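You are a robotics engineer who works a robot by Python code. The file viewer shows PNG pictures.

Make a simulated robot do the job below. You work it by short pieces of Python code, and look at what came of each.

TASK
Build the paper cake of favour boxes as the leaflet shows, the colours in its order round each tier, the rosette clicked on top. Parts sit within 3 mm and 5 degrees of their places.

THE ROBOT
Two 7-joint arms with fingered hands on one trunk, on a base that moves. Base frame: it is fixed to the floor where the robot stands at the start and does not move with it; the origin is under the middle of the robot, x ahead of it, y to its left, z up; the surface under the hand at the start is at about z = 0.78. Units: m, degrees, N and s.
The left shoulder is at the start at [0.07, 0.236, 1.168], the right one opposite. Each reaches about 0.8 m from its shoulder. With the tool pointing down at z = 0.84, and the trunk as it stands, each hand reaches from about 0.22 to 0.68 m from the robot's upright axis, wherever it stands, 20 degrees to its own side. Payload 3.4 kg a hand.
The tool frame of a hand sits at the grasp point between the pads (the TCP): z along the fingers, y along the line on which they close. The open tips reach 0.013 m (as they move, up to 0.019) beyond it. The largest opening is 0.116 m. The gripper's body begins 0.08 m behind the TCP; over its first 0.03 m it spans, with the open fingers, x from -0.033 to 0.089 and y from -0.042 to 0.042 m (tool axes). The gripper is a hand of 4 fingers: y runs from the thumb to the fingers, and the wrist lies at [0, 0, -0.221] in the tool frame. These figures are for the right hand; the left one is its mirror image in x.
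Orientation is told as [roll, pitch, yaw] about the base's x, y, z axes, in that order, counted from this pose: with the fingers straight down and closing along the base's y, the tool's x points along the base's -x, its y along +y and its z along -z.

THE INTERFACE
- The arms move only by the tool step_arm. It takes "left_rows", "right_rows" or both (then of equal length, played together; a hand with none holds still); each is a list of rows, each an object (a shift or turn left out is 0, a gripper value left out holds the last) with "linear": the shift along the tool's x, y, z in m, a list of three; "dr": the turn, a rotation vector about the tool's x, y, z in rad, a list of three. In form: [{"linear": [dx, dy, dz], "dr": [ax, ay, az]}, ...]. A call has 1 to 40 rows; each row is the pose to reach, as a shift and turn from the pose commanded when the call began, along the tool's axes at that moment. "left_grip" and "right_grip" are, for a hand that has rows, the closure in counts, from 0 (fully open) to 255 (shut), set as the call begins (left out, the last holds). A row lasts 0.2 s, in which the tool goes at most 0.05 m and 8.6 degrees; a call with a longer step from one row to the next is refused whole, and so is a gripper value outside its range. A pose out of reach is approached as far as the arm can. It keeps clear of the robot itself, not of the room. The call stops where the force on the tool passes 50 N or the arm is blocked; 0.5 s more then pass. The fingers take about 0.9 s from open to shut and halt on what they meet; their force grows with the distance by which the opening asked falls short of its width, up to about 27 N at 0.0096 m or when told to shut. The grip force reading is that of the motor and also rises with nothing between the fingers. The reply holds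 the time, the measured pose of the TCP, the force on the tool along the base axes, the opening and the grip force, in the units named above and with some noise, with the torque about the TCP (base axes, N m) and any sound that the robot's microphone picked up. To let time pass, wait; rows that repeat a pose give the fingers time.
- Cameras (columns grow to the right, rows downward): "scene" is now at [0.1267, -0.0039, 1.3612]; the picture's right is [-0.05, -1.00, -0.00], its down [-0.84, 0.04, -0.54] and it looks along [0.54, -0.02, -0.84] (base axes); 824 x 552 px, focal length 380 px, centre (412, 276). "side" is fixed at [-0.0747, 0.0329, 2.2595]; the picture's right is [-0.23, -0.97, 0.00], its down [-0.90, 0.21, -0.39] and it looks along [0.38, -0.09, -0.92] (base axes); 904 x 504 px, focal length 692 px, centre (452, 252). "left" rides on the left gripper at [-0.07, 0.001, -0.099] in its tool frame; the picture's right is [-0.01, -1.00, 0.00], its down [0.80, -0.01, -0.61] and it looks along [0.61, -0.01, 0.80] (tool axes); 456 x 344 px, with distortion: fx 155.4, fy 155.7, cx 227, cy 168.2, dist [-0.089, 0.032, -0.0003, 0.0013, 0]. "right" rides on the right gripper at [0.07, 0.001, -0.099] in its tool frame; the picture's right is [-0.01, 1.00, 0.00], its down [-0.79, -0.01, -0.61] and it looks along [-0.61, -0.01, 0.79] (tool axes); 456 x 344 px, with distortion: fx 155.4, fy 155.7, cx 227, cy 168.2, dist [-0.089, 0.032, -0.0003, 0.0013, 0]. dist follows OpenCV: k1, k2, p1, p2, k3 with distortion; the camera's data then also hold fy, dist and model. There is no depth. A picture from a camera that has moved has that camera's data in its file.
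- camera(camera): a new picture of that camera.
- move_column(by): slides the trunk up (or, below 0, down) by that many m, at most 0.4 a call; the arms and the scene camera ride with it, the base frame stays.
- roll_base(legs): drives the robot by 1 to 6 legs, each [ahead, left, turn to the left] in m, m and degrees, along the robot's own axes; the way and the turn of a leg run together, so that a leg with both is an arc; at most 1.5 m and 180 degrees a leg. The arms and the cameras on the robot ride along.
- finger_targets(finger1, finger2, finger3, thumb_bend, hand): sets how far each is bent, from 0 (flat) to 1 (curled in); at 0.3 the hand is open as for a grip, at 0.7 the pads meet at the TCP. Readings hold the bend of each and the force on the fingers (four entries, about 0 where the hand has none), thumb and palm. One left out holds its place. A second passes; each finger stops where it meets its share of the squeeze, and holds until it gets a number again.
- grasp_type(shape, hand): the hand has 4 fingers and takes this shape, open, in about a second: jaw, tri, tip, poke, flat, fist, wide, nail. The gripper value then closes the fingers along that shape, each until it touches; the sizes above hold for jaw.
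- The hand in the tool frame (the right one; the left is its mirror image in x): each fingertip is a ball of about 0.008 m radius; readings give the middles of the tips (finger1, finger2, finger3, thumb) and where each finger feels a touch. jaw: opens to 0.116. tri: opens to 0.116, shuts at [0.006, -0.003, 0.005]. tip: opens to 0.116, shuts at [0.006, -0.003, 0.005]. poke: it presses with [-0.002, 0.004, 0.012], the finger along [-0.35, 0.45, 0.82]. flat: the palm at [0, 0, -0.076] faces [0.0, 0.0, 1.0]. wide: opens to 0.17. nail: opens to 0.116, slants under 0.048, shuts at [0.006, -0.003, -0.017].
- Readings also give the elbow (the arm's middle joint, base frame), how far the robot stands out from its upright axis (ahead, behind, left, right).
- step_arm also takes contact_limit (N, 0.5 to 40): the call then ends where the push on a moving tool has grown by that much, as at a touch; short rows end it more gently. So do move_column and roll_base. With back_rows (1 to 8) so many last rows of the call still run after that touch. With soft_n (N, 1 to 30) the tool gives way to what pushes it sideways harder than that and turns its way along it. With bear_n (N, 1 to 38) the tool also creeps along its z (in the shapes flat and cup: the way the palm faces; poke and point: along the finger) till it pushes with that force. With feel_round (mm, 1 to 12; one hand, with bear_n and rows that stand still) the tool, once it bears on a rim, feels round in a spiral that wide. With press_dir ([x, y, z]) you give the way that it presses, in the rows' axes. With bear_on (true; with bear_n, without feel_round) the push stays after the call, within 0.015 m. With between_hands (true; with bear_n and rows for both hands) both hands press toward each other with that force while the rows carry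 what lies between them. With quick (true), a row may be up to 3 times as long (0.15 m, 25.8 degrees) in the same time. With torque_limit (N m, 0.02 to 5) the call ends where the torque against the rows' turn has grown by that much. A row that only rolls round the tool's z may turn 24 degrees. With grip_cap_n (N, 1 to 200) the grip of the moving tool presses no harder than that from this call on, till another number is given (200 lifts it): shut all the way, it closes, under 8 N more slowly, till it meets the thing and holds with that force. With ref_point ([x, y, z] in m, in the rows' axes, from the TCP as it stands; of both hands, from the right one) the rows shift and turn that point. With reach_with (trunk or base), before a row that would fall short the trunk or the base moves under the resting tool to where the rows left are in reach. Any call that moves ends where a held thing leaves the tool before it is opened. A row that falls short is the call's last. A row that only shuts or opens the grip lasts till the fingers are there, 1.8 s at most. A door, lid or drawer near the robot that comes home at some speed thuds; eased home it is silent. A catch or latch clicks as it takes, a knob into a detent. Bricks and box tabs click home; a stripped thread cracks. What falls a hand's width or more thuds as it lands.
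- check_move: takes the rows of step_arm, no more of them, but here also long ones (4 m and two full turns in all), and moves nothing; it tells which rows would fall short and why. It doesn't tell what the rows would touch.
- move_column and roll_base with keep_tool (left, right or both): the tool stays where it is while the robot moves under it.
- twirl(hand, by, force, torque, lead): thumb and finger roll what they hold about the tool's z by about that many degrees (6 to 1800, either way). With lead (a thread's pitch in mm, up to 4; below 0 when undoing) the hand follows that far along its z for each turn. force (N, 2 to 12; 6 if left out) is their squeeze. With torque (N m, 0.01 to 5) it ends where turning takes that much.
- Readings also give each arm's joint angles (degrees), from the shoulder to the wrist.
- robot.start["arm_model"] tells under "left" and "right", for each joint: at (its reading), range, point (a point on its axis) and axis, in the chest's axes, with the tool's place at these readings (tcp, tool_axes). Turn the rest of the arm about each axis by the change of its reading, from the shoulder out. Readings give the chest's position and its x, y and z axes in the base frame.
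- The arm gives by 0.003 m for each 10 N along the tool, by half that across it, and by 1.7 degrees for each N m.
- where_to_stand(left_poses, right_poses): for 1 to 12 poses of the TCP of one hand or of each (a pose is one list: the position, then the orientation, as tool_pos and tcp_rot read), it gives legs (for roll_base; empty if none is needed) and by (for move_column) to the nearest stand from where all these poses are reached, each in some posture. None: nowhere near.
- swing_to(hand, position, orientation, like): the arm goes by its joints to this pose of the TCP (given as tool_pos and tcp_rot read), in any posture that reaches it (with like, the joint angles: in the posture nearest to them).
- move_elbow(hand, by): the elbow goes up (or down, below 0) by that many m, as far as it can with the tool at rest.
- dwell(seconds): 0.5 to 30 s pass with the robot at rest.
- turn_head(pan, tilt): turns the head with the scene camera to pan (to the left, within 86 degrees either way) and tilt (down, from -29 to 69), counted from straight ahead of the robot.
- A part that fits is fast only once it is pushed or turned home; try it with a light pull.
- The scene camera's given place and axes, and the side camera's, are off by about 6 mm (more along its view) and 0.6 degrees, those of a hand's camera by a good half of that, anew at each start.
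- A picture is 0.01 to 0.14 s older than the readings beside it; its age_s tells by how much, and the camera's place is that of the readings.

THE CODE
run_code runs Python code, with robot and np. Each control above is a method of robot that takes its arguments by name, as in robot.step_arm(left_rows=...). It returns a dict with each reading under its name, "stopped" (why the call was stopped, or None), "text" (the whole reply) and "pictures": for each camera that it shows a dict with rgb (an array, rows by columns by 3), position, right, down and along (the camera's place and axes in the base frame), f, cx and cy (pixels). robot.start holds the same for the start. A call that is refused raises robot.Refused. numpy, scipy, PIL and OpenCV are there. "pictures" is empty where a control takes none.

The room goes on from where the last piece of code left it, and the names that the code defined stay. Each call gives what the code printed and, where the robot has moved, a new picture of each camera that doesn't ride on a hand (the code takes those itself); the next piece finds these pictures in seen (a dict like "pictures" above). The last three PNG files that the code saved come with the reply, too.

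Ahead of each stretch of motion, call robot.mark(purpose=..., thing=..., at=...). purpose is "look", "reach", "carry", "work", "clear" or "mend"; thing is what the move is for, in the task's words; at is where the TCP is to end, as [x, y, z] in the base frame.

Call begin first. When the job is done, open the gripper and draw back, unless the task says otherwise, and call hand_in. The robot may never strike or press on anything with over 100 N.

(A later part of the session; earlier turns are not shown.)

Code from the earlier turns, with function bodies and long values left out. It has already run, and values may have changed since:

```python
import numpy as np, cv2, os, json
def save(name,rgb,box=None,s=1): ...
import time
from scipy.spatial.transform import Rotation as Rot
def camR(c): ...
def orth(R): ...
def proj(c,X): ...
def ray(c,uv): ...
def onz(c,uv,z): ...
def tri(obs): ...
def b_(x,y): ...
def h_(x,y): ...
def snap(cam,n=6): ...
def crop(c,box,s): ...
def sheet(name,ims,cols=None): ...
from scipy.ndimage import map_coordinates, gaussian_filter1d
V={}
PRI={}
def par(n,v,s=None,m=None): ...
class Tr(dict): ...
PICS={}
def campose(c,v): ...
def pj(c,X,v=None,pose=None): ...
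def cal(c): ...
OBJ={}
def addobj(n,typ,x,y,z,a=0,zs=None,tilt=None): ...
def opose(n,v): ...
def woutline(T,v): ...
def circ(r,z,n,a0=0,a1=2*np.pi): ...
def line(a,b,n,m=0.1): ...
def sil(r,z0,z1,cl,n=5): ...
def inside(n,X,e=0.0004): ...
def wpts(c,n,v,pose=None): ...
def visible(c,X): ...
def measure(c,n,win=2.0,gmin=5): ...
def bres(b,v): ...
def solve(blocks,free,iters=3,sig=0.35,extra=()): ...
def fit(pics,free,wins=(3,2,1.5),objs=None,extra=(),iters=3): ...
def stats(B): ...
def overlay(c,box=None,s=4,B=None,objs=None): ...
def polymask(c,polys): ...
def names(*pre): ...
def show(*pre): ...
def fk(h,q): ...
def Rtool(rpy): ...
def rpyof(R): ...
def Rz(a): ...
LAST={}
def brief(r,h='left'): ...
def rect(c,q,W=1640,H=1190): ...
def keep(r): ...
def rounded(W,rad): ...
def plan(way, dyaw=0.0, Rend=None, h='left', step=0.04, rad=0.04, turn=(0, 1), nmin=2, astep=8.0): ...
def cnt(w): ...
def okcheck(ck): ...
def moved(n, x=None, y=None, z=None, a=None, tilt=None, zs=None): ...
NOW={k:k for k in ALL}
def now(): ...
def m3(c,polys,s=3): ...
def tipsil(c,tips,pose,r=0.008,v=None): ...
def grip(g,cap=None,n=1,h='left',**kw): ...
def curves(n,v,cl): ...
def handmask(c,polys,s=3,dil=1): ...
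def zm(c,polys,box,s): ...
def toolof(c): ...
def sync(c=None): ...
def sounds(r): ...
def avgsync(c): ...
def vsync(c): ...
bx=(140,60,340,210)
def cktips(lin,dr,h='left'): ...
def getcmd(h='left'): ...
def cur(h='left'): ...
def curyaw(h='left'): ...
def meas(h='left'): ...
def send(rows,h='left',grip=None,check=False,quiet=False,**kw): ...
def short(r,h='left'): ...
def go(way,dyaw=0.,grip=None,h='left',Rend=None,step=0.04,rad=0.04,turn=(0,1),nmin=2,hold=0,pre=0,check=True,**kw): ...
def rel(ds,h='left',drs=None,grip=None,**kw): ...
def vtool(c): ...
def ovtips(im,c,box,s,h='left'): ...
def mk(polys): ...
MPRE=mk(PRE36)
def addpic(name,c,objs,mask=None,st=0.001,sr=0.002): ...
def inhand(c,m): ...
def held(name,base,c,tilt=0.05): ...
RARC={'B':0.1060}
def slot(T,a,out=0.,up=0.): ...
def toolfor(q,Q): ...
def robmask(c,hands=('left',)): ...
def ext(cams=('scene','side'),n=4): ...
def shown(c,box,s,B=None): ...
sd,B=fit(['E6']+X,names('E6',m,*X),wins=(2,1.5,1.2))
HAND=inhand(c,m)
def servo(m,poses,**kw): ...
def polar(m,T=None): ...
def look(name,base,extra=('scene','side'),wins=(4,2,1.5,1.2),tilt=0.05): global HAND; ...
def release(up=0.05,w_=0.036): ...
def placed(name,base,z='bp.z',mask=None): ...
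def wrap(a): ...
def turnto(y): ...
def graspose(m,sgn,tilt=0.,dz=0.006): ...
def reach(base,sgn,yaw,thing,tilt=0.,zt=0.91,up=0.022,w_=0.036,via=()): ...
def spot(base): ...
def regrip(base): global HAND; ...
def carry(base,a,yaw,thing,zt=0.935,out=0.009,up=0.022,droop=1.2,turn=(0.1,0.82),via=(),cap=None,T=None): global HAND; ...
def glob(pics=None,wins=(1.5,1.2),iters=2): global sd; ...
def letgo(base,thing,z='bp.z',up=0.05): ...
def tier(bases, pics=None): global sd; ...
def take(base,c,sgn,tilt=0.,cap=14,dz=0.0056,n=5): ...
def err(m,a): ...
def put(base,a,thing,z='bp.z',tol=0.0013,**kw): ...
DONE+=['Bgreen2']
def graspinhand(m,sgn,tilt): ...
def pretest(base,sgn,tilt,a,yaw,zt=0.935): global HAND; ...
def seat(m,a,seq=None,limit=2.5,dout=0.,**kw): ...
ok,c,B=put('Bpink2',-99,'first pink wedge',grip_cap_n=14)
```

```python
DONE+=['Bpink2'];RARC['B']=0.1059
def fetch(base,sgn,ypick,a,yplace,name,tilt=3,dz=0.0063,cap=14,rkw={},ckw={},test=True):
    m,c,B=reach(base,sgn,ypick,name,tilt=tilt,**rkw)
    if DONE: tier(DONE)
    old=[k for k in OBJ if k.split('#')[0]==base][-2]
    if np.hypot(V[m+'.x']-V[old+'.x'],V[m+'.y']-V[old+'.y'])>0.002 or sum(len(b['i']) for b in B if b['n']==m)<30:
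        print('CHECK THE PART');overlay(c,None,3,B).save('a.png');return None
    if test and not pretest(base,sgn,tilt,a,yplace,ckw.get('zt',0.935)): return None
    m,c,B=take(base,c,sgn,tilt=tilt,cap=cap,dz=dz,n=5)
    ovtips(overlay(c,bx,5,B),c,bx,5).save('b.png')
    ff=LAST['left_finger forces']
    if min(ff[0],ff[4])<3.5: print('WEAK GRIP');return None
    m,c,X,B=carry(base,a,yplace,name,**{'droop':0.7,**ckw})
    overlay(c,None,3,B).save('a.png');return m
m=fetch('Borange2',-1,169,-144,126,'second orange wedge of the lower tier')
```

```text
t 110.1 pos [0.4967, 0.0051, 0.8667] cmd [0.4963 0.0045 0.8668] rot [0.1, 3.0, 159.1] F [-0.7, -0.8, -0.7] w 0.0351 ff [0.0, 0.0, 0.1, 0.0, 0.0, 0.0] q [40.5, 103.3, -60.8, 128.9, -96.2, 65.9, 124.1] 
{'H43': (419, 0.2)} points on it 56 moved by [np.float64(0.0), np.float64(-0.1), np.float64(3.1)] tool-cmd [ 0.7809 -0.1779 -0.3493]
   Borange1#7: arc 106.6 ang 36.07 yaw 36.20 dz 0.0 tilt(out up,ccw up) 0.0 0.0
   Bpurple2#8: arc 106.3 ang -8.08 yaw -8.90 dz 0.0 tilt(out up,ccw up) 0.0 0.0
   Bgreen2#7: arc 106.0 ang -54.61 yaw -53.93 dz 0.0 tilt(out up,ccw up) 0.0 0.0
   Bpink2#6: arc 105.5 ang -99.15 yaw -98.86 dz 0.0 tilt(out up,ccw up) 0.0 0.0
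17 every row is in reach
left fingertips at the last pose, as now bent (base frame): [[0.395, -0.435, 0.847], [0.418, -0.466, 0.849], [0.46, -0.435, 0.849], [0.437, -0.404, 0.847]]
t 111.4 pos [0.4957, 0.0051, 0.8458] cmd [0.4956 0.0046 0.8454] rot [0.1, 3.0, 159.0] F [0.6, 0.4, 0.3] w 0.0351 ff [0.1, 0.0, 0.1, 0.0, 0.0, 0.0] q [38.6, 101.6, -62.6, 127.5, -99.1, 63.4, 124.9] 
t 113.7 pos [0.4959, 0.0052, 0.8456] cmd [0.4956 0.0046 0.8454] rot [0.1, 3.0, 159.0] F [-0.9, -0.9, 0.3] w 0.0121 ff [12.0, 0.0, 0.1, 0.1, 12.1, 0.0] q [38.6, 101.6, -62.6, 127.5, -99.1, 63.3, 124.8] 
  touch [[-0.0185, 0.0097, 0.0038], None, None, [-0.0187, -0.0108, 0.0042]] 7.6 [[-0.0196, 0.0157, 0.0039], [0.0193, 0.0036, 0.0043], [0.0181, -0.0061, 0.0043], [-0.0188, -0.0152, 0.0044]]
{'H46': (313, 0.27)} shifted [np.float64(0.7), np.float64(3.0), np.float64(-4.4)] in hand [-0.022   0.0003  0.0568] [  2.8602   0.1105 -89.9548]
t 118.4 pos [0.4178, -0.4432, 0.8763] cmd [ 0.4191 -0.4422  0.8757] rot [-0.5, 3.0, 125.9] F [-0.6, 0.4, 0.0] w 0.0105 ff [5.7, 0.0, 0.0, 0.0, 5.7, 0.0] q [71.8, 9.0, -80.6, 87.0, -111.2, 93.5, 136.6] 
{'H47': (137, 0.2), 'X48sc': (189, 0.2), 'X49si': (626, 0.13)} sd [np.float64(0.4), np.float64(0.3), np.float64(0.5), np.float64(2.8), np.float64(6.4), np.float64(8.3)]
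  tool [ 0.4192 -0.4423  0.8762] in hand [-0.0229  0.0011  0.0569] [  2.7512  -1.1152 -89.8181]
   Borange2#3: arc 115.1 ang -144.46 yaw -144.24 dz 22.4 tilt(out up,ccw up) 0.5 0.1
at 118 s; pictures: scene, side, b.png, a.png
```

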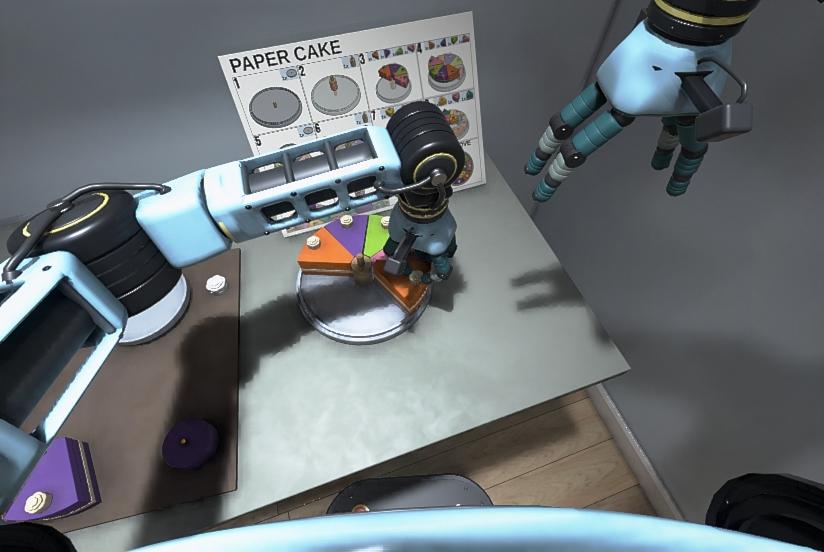

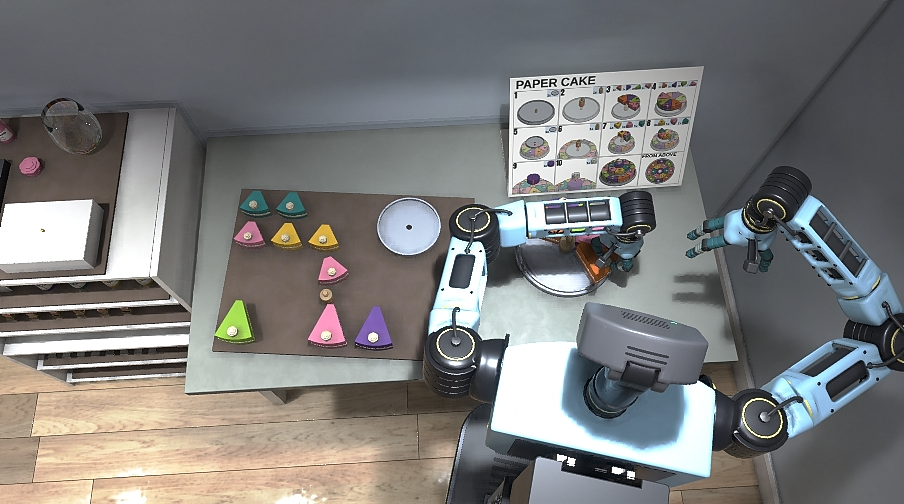

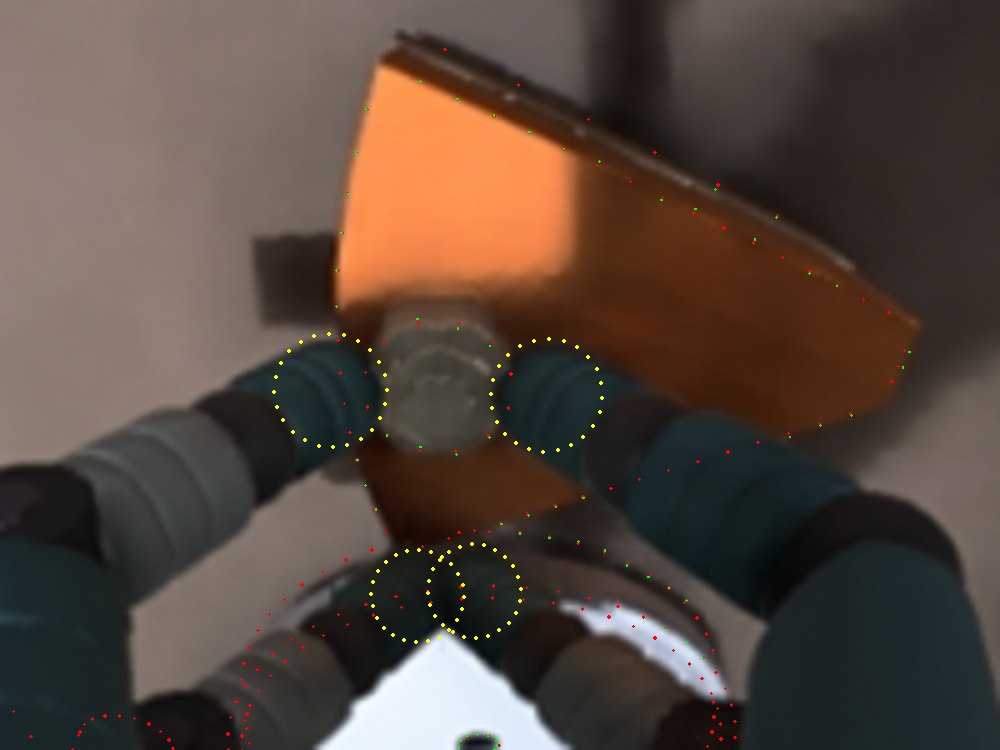

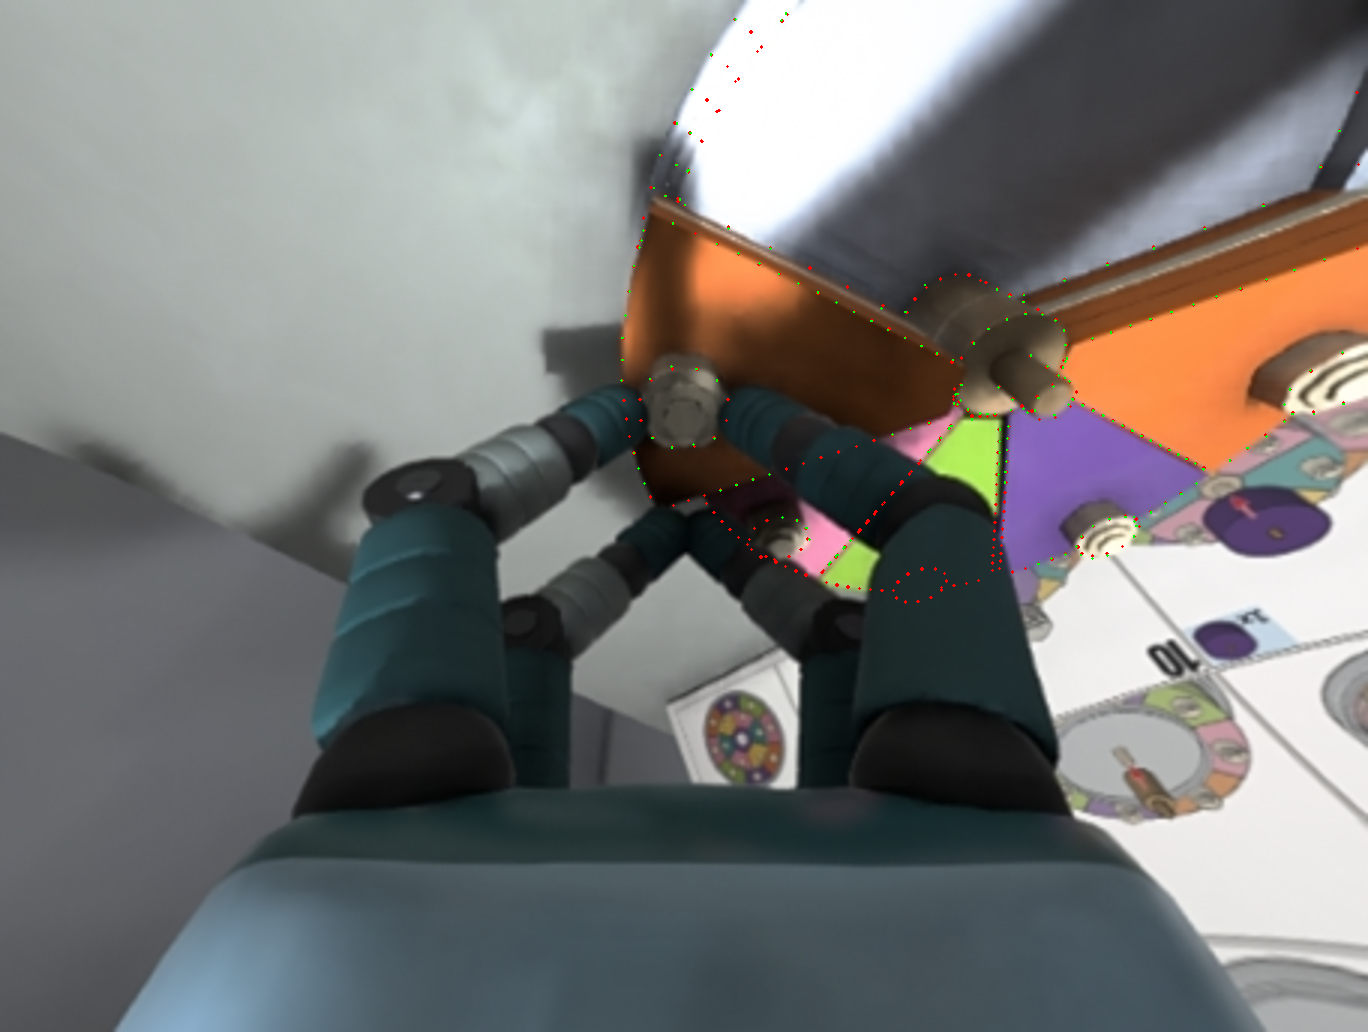

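```python
ok,c,B=put('Borange2',-144,'second orange wedge')
overlay(c,(130,0,430,220),4,B).save('a.png')
```

```text
t 120.8 pos [0.4278, -0.4372, 0.8534] cmd [ 0.4267 -0.4378  0.8526] rot [-1.1, 2.8, 126.0] F [-0.2, 0.2, 0.4] w 0.0106 ff [5.9, 0.0, 0.1, 0.1, 5.9, 0.1] q [70.1, 9.7, -82.2, 85.5, -112.7, 91.3, 135.0] 
{'H50': (133, 0.21), 'X51sc': (167, 0.22), 'X52si': (635, 0.13)} sd [np.float64(0.4), np.float64(0.4), np.float64(0.4), np.float64(3.2), np.float64(7.2), np.float64(9.4)]
  tool [ 0.4277 -0.4373  0.8531] in hand [-0.0222 -0.0002  0.0565] [  1.5938   0.7394 -89.8675]
   Borange2#4: arc 103.5 ang -143.59 yaw -144.07 dz -0.3 tilt(out up,ccw up) -1.8 1.0
  err mm [-1.4851  0.098  -0.2984] (np.float64(-0.06746806597837463), np.float64(2.0631272809822905))
NOT RELEASED
at 121 s; pictures: scene, side, a.png
```

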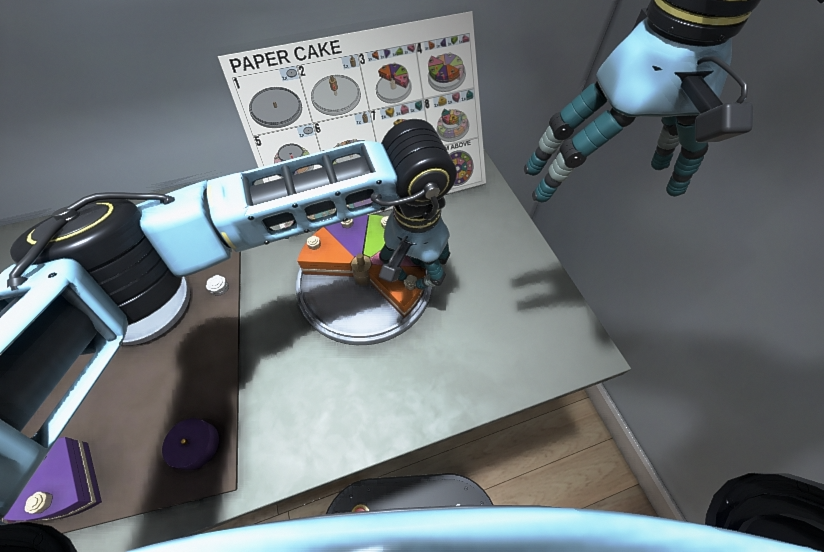

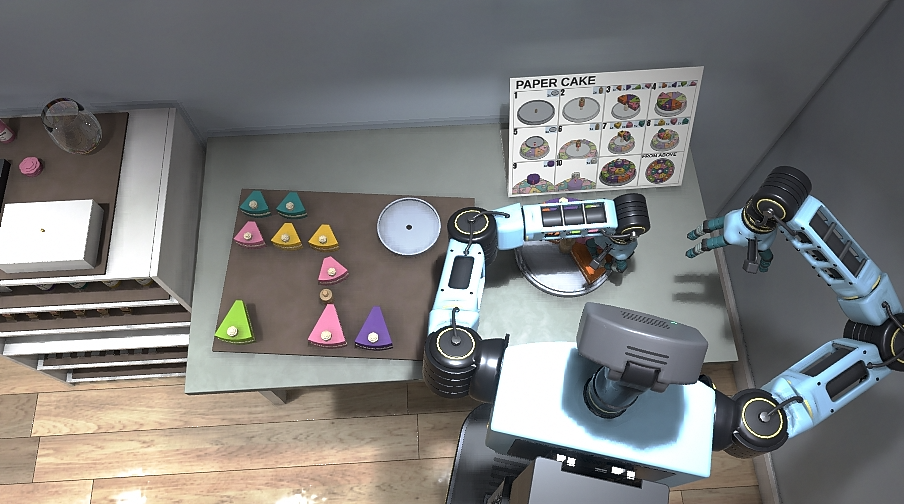

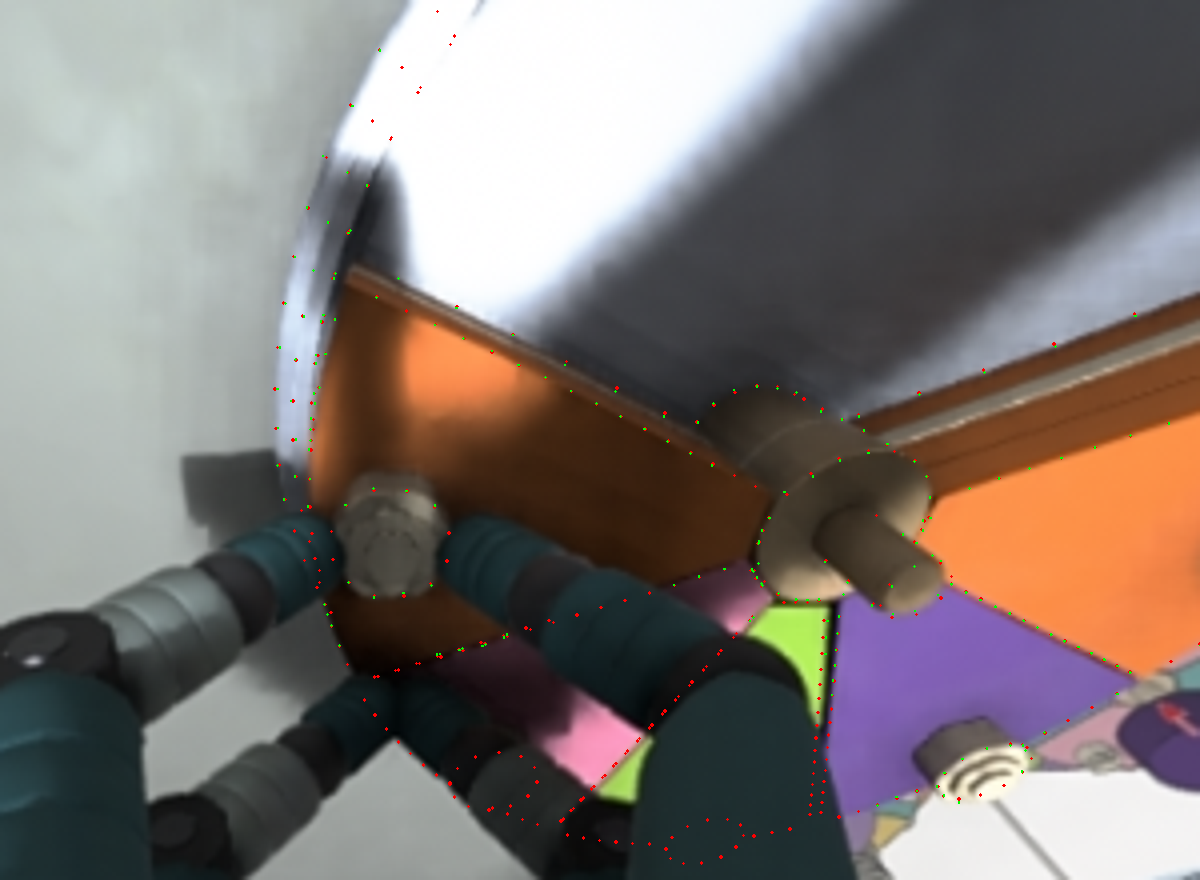

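```python
def nudge(a,dr_,dt_,dz_=0.):
    Q=Rz(a);return rel([Q@[dr_,dt_,dz_]]*2)
r=nudge(-144,0.0014,0)
m,c,X,B=letgo('Borange2','second orange wedge')
DONE+=['Borange2']
overlay(c,(130,0,430,220),4,B).save('a.png')
```

```text
t 121.8 pos [0.425, -0.4391, 0.8529] cmd [ 0.4255 -0.4386  0.8526] rot [-1.1, 2.8, 126.0] F [-0.1, -0.8, 1.6] w 0.011 ff [6.1, 0.1, 0.0, 0.1, 5.6, 0.0] q [70.1, 9.5, -82.3, 85.4, -112.7, 91.3, 135.2] 
t 124.5 pos [0.4257, -0.4374, 0.9029] cmd [ 0.4255 -0.4386  0.9026] rot [-1.1, 2.8, 125.9] F [0.0, 0.8, -0.2] w 0.0363 ff [0.0, 0.0, 0.0, 0.1, 0.0, 0.0] q [74.2, 9.6, -78.7, 87.7, -108.9, 96.4, 136.1] 
{'H53': (178, 0.28), 'X54sc': (241, 0.17), 'X55si': (650, 0.13)}
Borange2#5: arc 104.1 ang -143.72 yaw -143.99 dz 0.0 tilt(out up,ccw up) 0.0 0.0
at 124 s; pictures: scene, side, a.png
```

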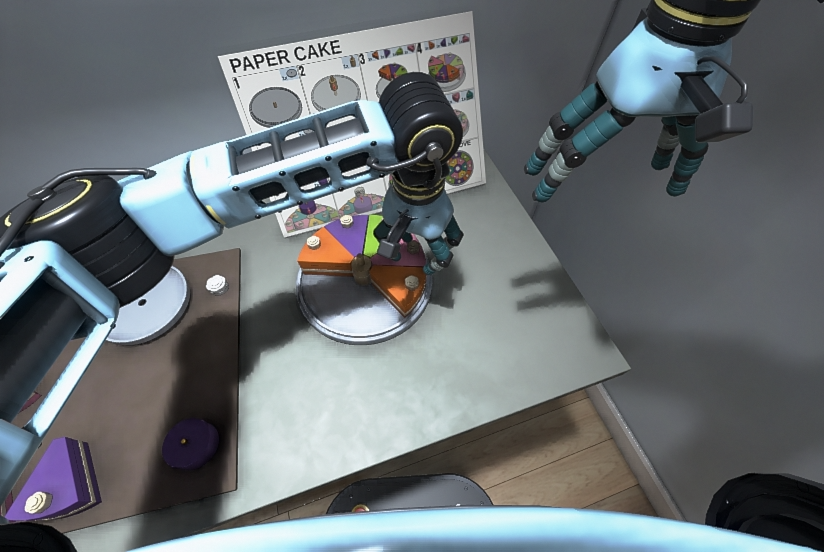

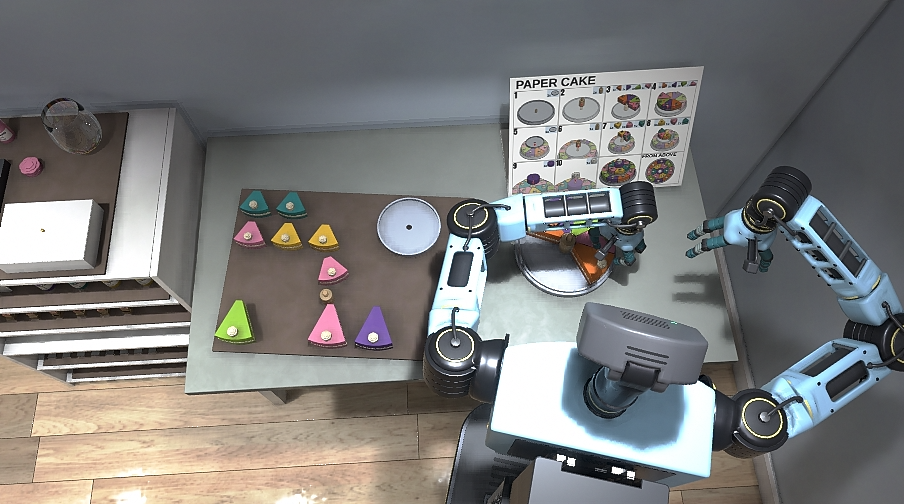

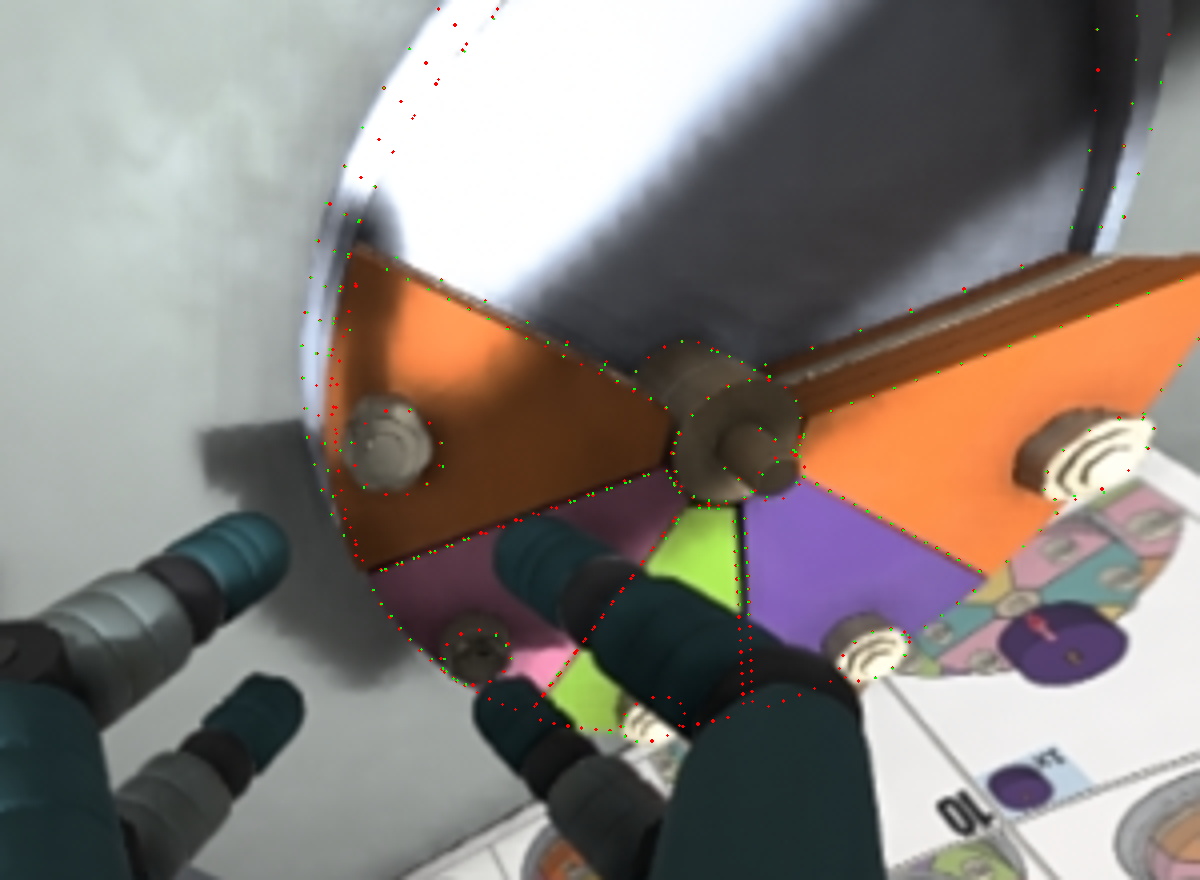

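```python
def score(m,pics):
    s=0
    for p in pics:
        b=measure(PICS[p],m,1.5)
        if b: s+=float((b['w']*np.exp(-0.5*(bres(b,V)/0.45)**2)).sum())
    return s
def multi(m,pics,offs=None,verbose=False):
    ks=names(m);v0={k:V[k] for k in ks};a=V.get(m+'.a',0);res=[]
    offs=offs or [(0,0),(0.002,0),(-0.002,0),(0,0.0016),(0,-0.0016),(0.004,0)]
    for dr_,dt_ in offs:
        V.update(v0);V[m+'.x']+=dr_*np.cos(a)-dt_*np.sin(a);V[m+'.y']+=dr_*np.sin(a)+dt_*np.cos(a)
        if m+'.tx' in V and (dr_ or dt_): V[m+'.tx']=0;V[m+'.ty']=0
        sd,B=fit(pics,ks,wins=(1.8,1.4,1.2),objs=[m],iters=2);res.append((score(m,pics),{k:V[k] for k in ks},sd))
        if verbose: print(round(res[-1][0],1),polar(m) if OBJ[m]['typ'] in('B','S') else res[-1][1])
    best=max(res,key=lambda x:x[0]);V.update(best[1]);return best[2],[round(x[0]) for x in res]
t0=time.time()
multi('Borange2#5',['H53','X54sc','X55si'],verbose=True);print(time.time()-t0)
multi('Borange2#4',['H50','X51sc','X52si'],verbose=True)
multi('Borange2#3',['H47','X48sc','X49si'],verbose=True)
overlay(c,(130,0,430,220),4).save('a.png')
```

```text
66.8 Borange2#5: arc 104.1 ang -143.72 yaw -143.98 dz 0.0 tilt(out up,ccw up) 0.0 0.0
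69.2 Borange2#5: arc 106.7 ang -144.31 yaw -145.12 dz 0.0 tilt(out up,ccw up) 0.0 0.0
64.9 Borange2#5: arc 103.7 ang -143.63 yaw -143.82 dz 0.0 tilt(out up,ccw up) 0.0 0.0
66.8 Borange2#5: arc 104.1 ang -143.72 yaw -144.01 dz 0.0 tilt(out up,ccw up) 0.0 0.0
66.3 Borange2#5: arc 104.0 ang -143.72 yaw -143.94 dz 0.0 tilt(out up,ccw up) 0.0 0.0
68.3 Borange2#5: arc 106.8 ang -144.25 yaw -144.81 dz 0.0 tilt(out up,ccw up) 0.0 0.0
1.4886209964752197
54.3 Borange2#4: arc 103.5 ang -143.65 yaw -144.09 dz -0.2 tilt(out up,ccw up) -1.7 0.9
53.3 Borange2#4: arc 103.4 ang -143.66 yaw -144.12 dz -0.5 tilt(out up,ccw up) -1.9 0.9
33.2 Borange2#4: arc 102.4 ang -143.18 yaw -144.50 dz -1.3 tilt(out up,ccw up) 0.4 0.1
54.0 Borange2#4: arc 103.8 ang -143.65 yaw -144.10 dz 0.2 tilt(out up,ccw up) -1.2 0.9
48.5 Borange2#4: arc 105.4 ang -146.79 yaw -144.76 dz 3.3 tilt(out up,ccw up) 1.3 -2.7
45.1 Borange2#4: arc 105.5 ang -143.74 yaw -144.05 dz -0.5 tilt(out up,ccw up) -1.4 1.5
70.4 Borange2#3: arc 115.1 ang -144.46 yaw -144.24 dz 22.4 tilt(out up,ccw up) 0.5 0.1
56.4 Borange2#3: arc 115.7 ang -144.48 yaw -143.99 dz 23.1 tilt(out up,ccw up) -0.4 0.9
69.2 Borange2#3: arc 115.3 ang -144.66 yaw -144.33 dz 22.8 tilt(out up,ccw up) 0.9 -0.3
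70.4 Borange2#3: arc 115.1 ang -144.43 yaw -144.25 dz 22.4 tilt(out up,ccw up) 0.5 0.2
49.7 Borange2#3: arc 116.2 ang -146.56 yaw -145.01 dz 26.1 tilt(out up,ccw up) 2.5 -1.7
48.4 Borange2#3: arc 116.9 ang -143.64 yaw -143.33 dz 23.5 tilt(out up,ccw up) -3.0 4.5
at 124 s; pictures: a.png
```

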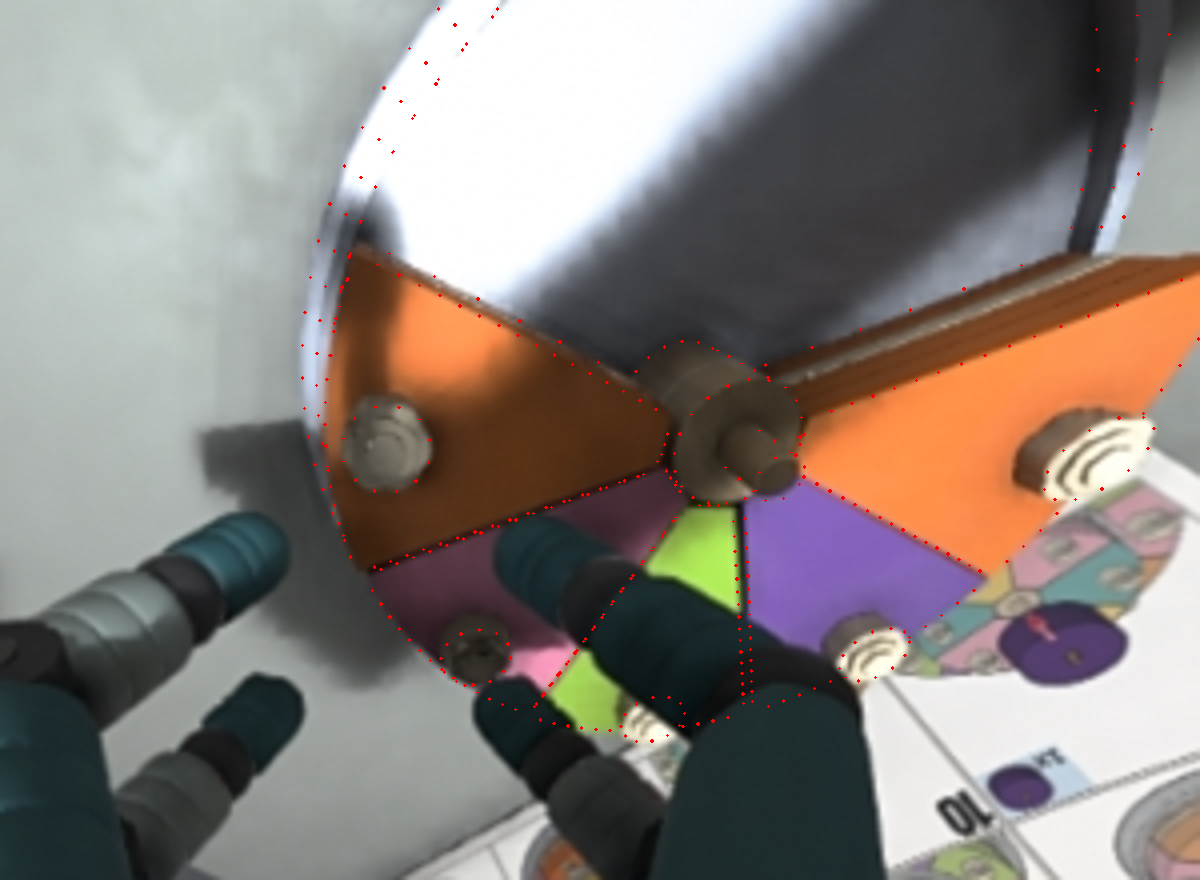

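```python
def measure(c,n,win=2.0,gmin=5):
    X,t,w,ci=wpts(c,n,V); u=pj(c,X); tt=pj(c,X+t*1e-4)-u; tl=np.linalg.norm(tt,axis=1,keepdims=True); tt=tt/np.maximum(tl,1e-9); nn=np.stack([-tt[:,1],tt[:,0]],1)
    H,W=c['img'].shape[:2]; p,R=campose(c,V); Y=(X-p)@R.T
    ok=(u[:,0]>4)&(u[:,0]<W-4)&(u[:,1]>4)&(u[:,1]<H-4)&(Y[:,2]>0.02)&(np.hypot(Y[:,0],Y[:,1])<2.2*Y[:,2])
    if c['mask'] is not None: ok&=~c['mask'][np.clip(u[:,1].astype(int),0,H-1),np.clip(u[:,0].astype(int),0,W-1)]
    if ok.any(): ok[ok]=visible(c,X[ok])
    i=np.where(ok)[0]
    if len(i)==0: return None
    top=np.zeros(len(X),bool)
    if OBJ[n]['typ'] in('B','S'):
        top=ci<=3; cen=X[top].mean(0); inw=pj(c,X+(cen-X)*0.02)-u; nn=nn*np.where(top&((inw*nn).sum(1)>0),-1,1)[:,None]
    s=np.arange(-win-1.5,win+1.51,0.25)
    Q=u[i,None,None,:]+nn[i,None,None,:]*s[None,:,None,None]+tt[i,None,None,:]*np.array([-0.8,0,0.8])[None,None,:,None]-0.5
    prof=np.stack([map_coordinates(c['img'][...,k],[Q[...,1],Q[...,0]],order=1,mode='nearest').mean(2) for k in range(3)],-1)
    dP=gaussian_filter1d(prof,2.0,axis=1,order=1,mode='nearest')*4; G=np.linalg.norm(dP,axis=2); F=np.ones_like(G)
    tp=top[i]
    if tp.any():
        D=np.linalg.norm(prof-prof[:,:3].mean(1,keepdims=True),axis=2); j_=np.arange(len(s))
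        Din=np.maximum.accumulate(D,axis=1)[:,np.clip(j_-5,0,None)]; Dout=np.maximum(D[:,np.clip(j_+3,0,len(s)-1)],D[:,np.clip(j_+5,0,len(s)-1)])
        F[tp]=np.clip(1.15-1.5*Din/(Dout+1e-6),0,1)[tp]
    pk=np.zeros_like(G,bool); pk[:,1:-1]=(G[:,1:-1]>=G[:,:-2])&(G[:,1:-1]>G[:,2:]); pk&=(np.abs(s)<=win)[None]
    sc=np.where(pk,G*F*np.exp(-0.5*(s/(win*0.6))**2),0); j=np.clip(sc.argmax(1),1,len(s)-2); k=np.arange(len(i)); g=G[k,j]
    den=G[k,j-1]-2*g+G[k,j+1]; d=s[j]+0.25*np.where(den<0,0.5*(G[k,j-1]-G[k,j+1])/np.minimum(den,-1e-9),0)
    good=(sc.max(1)>0)&(g>gmin)&(F[k,j]>0.25); i=i[good]
    if len(i)==0: return None
    return dict(c=c,n=n,i=i,q=u[i]+nn[i]*d[good,None],nn=nn[i],w=w[i]*np.minimum(1,g[good]/25)**0.5,ci=ci[i])
multi('Borange2#5',['H53','X54sc','X55si'],verbose=True)
multi('Borange2#4',['H50','X51sc','X52si'],verbose=True)
def look(name,base,extra=('scene','side'),wins=(4,2,1.5,1.2),tilt=0.05):
    global HAND
    c=snap('left',8);m=held(name,base,c,tilt);X=ext(extra);oth=[o for o in now() if o!=m]
    v0=np.array([V[m+'.'+a] for a in 'xyz']);t0_=vtool(c)[0]
    fit([name]+X,names(name,*X),wins=(3,2,1.5),objs=oth,iters=2);d=vtool(c)[0]-t0_
    for a,x in zip('xyz',d): V[m+'.'+a]+=x;PRI[m+'.'+a]=(V[m+'.'+a],PRI[m+'.'+a][1])
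    fit([name],names(m),wins=(4,2.5),objs=[m]);sc_=multi(m,[name]+X)[1]
    sd,B=fit([name]+X,names(name,m,*X),wins=(1.5,1.2),iters=2)
    HAND=inhand(c,m);print(stats(B),sc_,'sd',[round(float(sd[m+'.'+a])*1000,1) for a in('x','y','z','a','tx','ty') if m+'.'+a in sd]);print('  tool',vtool(c)[0],'in hand',HAND[0],rpyof(HAND[1]))
    if OBJ[m]['typ'] in('B','S'): print('  ',polar(m))
    return m,c,X,B
def placed(name,base,z='bp.z',mask=None):
    c=snap('left',8);m=moved(NOW[base],z=z);addpic(name,c,now(),mask=MPRE if mask is None else mask);X=ext()
    fit([name]+X,names(name,*X),wins=(3,2,1.5),objs=[o for o in now() if o!=m],iters=2);multi(m,[name]+X)
    sd,B=fit([name]+X,names(name,m,*X),wins=(1.5,1.2),iters=2);print(stats(B))
    if OBJ[m]['typ'] in('B','S'): print(polar(m))
    return m,c,X,B
def tier(bases,pics=None):
    global sd
    X=pics or ext(n=6);ms=[moved(NOW[b]) for b in bases]
    for p in X: PICS[p]['objs']=now()
    fit(X,names(*X),wins=(2,1.5),iters=2)
    for m in ms: multi(m,X)
    sd,B=fit(X,names(*ms,*X),wins=(1.5,1.2),iters=2)
    for m in ms: print('  ',polar(m))
    return X,B
m='Bpurple1';pg,Rg=graspose(m,-1,3);p0=cur()[0]
rows=plan([[p0[0],p0[1]+0.03,0.91],[pg[0]+0.05,pg[1]-0.1,0.91],[pg[0],pg[1],0.90],pg],turnto(75),Rg);print(robot.check_move(left_rows=rows)['text'])
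```

```text
76.7 Borange2#5: arc 107.1 ang -144.53 yaw -144.11 dz 0.0 tilt(out up,ccw up) 0.0 0.0
76.7 Borange2#5: arc 107.1 ang -144.54 yaw -144.13 dz 0.0 tilt(out up,ccw up) 0.0 0.0
76.6 Borange2#5: arc 107.0 ang -144.51 yaw -144.08 dz 0.0 tilt(out up,ccw up) 0.0 0.0
76.6 Borange2#5: arc 107.1 ang -144.53 yaw -144.25 dz 0.0 tilt(out up,ccw up) 0.0 0.0
76.7 Borange2#5: arc 107.1 ang -144.53 yaw -144.07 dz 0.0 tilt(out up,ccw up) 0.0 0.0
51.7 Borange2#5: arc 109.0 ang -144.66 yaw -144.24 dz 0.0 tilt(out up,ccw up) 0.0 0.0
50.0 Borange2#4: arc 103.7 ang -144.02 yaw -144.29 dz -0.2 tilt(out up,ccw up) -1.5 0.2
49.9 Borange2#4: arc 104.6 ang -143.97 yaw -144.37 dz -0.7 tilt(out up,ccw up) -0.3 0.2
27.5 Borange2#4: arc 102.2 ang -143.23 yaw -144.47 dz -1.4 tilt(out up,ccw up) 0.1 -0.1
46.1 Borange2#4: arc 104.2 ang -143.75 yaw -144.41 dz 0.5 tilt(out up,ccw up) -0.3 0.6
39.2 Borange2#4: arc 105.3 ang -146.68 yaw -144.85 dz 3.2 tilt(out up,ccw up) 1.1 -2.7
44.1 Borange2#4: arc 105.3 ang -143.93 yaw -144.07 dz -0.3 tilt(out up,ccw up) -1.2 1.1
left hand would fall short: row 9, 10, 11, 12, 13, 14, 15, 16 (row 9: joint 4 at its end (1 is at the shoulder); short by 0.011 m and 1.0 degrees; the last pose is in reach with the trunk moved by 0.05 m; with reach_with the robot looks for a place from which the rows are in reach)
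left fingertips at the last pose, as now bent (base frame): [[0.34, 0.108, 0.839], [0.329, 0.072, 0.841], [0.38, 0.058, 0.841], [0.39, 0.094, 0.84]]
at 124 s; pictures: scene, side
```

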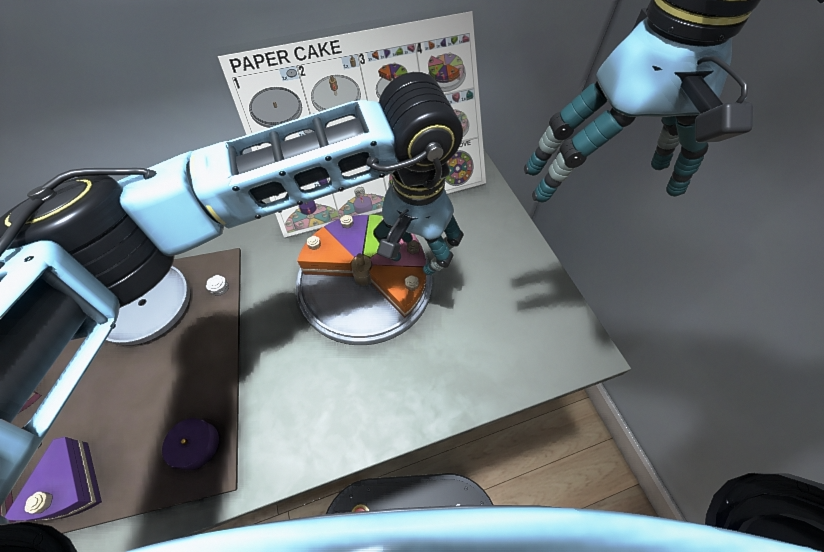

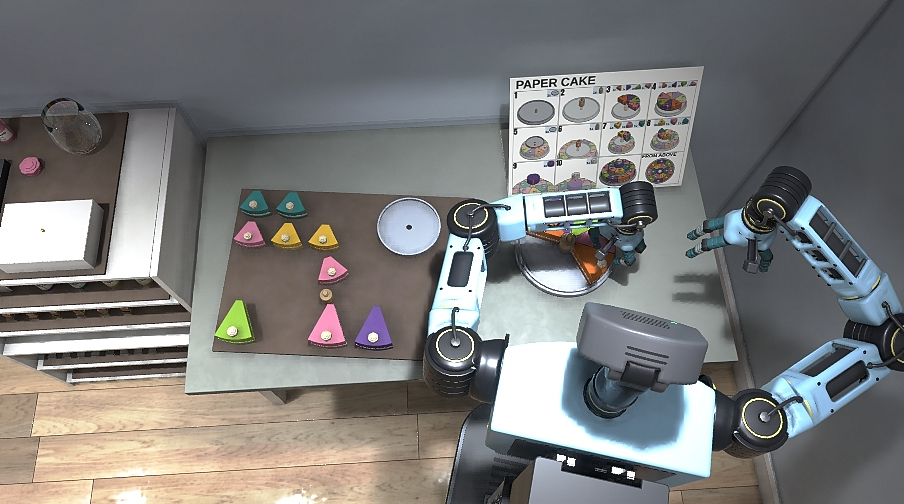

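```python
for tl in(12,15):
    m='Bpurple1';pg,Rg=graspose(m,-1,tl);p0=cur()[0]
    rows=plan([[p0[0],p0[1]+0.03,0.91],[0.46,0.0,0.91],[pg[0]+0.005,pg[1],0.91],pg],turnto(75),Rg,rad=0.05,turn=(0,0.8));print(tl,robot.check_move(left_rows=rows)['text'])
```

```text
12 every row is in reach
left fingertips at the last pose, as now bent (base frame): [[0.34, 0.108, 0.839], [0.33, 0.072, 0.847], [0.38, 0.058, 0.847], [0.39, 0.094, 0.84]]
15 every row is in reach
left fingertips at the last pose, as now bent (base frame): [[0.34, 0.108, 0.839], [0.33, 0.073, 0.849], [0.38, 0.059, 0.849], [0.39, 0.094, 0.84]]
at 124 s; pictures: scene, side
```

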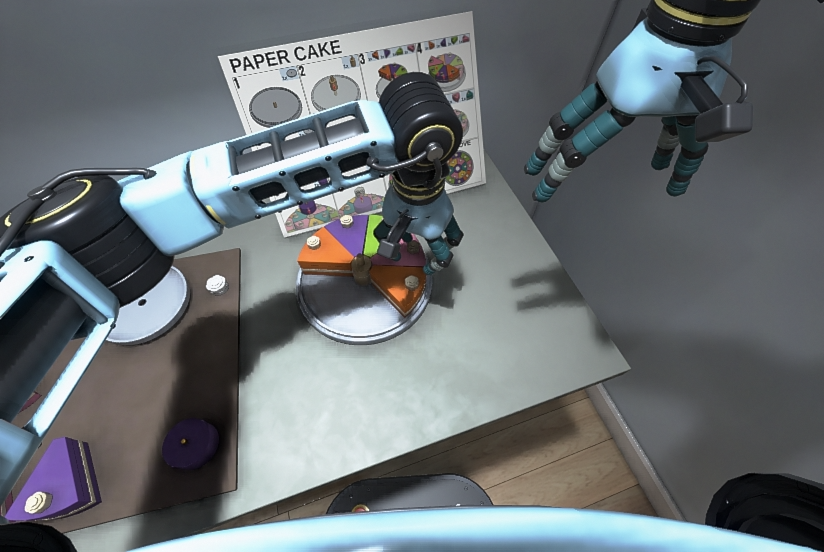

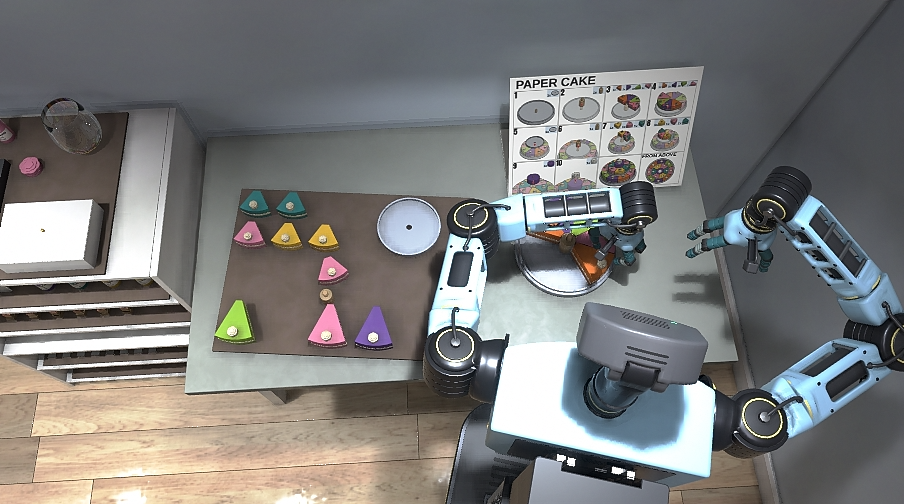

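```python
def pretest(base,sgn,tilt,a,yaw,zt=0.935,via=()):
    global HAND
    HAND=graspinhand(NOW[base],sgn,tilt);T=OBJ[NOW[base]]['typ'];pt,Rt=toolfor(*slot(T,a,0.013,0.022));pf=toolfor(*slot(T,a))[0];p0=cur()[0];y=yaw+wrap(rpyof(Rt)[2]-yaw)
    rows=plan([[p0[0],p0[1],zt],*via,[pt[0],pt[1],zt],pt,pf],turnto(y),Rt,turn=(0.1,0.82));ck=robot.check_move(left_rows=rows);print(len(rows),ck['text'].split('\n')[0][:400]);return okcheck(ck)
def fetch(base,sgn,ypick,a,yplace,name,tilt=3,dz=0.0063,cap=14,rkw={},ckw={}):
    m,c,B=reach(base,sgn,ypick,name,tilt=tilt,**rkw)
    if DONE: tier(DONE)
    old=[k for k in OBJ if k.split('#')[0]==base][-2]
    if np.hypot(V[m+'.x']-V[old+'.x'],V[m+'.y']-V[old+'.y'])>0.002 or sum(len(b['i']) for b in B if b['n']==m)<30:
        print('CHECK THE PART');overlay(c,None,3,B).save('a.png');return None
    if not pretest(base,sgn,tilt,a,yplace,ckw.get('zt',0.935),ckw.get('via',())): return None
    return bring(base,c,sgn,a,yplace,name,tilt,dz,cap,ckw)
def bring(base,c,sgn,a,yplace,name,tilt=3,dz=0.0063,cap=14,ckw={}):
    m,c,B=take(base,c,sgn,tilt=tilt,cap=cap,dz=dz,n=5)
    ovtips(overlay(c,bx,4,B),c,bx,4).save('b.png')
    ff=LAST['left_finger forces']
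    if min(ff[0],ff[4])<3.5: print('WEAK GRIP');return None
    m,c,X,B=carry(base,a,yplace,name,**{'droop':0.7,**ckw})
    overlay(c,None,3,B).save('a.png');return m
m=fetch('Bpurple1',-1,75,171,81,'second purple wedge of the lower tier',tilt=13,rkw={'via':[[0.46,0.0,0.91]]},ckw={'via':[[0.46,0.02,0.93]],'zt':0.93})
```

```text
t 128.4 pos [0.3611, 0.0854, 0.8708] cmd [0.36   0.0841 0.8699] rot [0.2, 13.0, 74.4] F [-0.2, -0.3, 1.1] w 0.0364 ff [0.1, 0.0, 0.0, 0.0, 0.0, 0.1] q [63.0, 138.4, -95.6, 139.4, -79.7, 57.9, 2.9] 
{'H56': (143, 0.24)} points on it 51 moved by [np.float64(0.2), np.float64(0.0), np.float64(-1.3)] tool-cmd [2.2358 1.6002 1.7732]
   Borange1#8: arc 106.5 ang 36.07 yaw 36.15 dz 0.0 tilt(out up,ccw up) 0.0 0.0
   Bpurple2#9: arc 106.2 ang -8.08 yaw -8.85 dz 0.0 tilt(out up,ccw up) 0.0 0.0
   Bgreen2#8: arc 106.3 ang -54.62 yaw -53.95 dz 0.0 tilt(out up,ccw up) 0.0 0.0
   Bpink2#7: arc 105.9 ang -98.91 yaw -98.77 dz 0.0 tilt(out up,ccw up) 0.0 0.0
   Borange2#6: arc 107.0 ang -144.64 yaw -144.32 dz 0.0 tilt(out up,ccw up) 0.0 0.0
18 every row is in reach
t 129.7 pos [0.3581, 0.0832, 0.8486] cmd [0.3579 0.0825 0.8464] rot [-0.3, 13.2, 74.3] F [1.7, 0.3, 2.5] w 0.0364 ff [0.0, 0.0, 0.1, 0.0, 3.0, 0.0] q [61.8, 135.7, -100.2, 138.6, -83.6, 52.8, 4.0] 
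t 131.8 pos [0.3583, 0.0833, 0.8484] cmd [0.3579 0.0825 0.8464] rot [-0.5, 13.1, 74.2] F [0.0, -1.4, 3.7] w 0.0061 ff [9.2, 0.0, 0.0, 0.1, 11.5, 0.0] q [61.8, 135.7, -100.1, 138.7, -83.8, 52.7, 4.1] 
  touch [[-0.0201, 0.0146, 0.0054], None, None, [-0.0204, -0.0073, 0.0066]] 13.6 [[-0.0192, 0.0203, 0.0049], [0.0193, 0.005, 0.0054], [0.0189, -0.0064, 0.0049], [-0.0181, -0.01, 0.0042]]
{'H59': (95, 0.16)} shifted [np.float64(-2.7), np.float64(1.1), np.float64(-7.2)] in hand [-0.0316  0.0049  0.0546] [ 12.813   -0.4043 -89.6817]
t 136.9 pos [0.3916, -0.3716, 0.878] cmd [ 0.3915 -0.3721  0.8783] rot [-1.2, 12.6, 81.2] F [-0.4, -0.6, -0.2] w 0.0058 ff [12.0, 0.1, 0.0, 0.0, 12.0, 0.0] q [64.9, 30.9, -77.5, 115.5, -112.6, 85.6, 97.1] 
{'H60': (171, 0.24), 'X61sc': (157, 0.21), 'X62si': (563, 0.12)} [58, 58, 58, 58, 59, 38] sd [0.2, 0.3, 0.3, 2.4, 5.8, 3.9]
  tool [ 0.3924 -0.3709  0.8787] in hand [-0.0332  0.0055  0.0541] [ 13.3862  -1.259  -90.8186]
   Bpurple1#3: arc 114.2 ang 169.20 yaw 171.78 dz 22.7 tilt(out up,ccw up) 0.5 -0.8
at 137 s; pictures: scene, side, b.png, a.png
```

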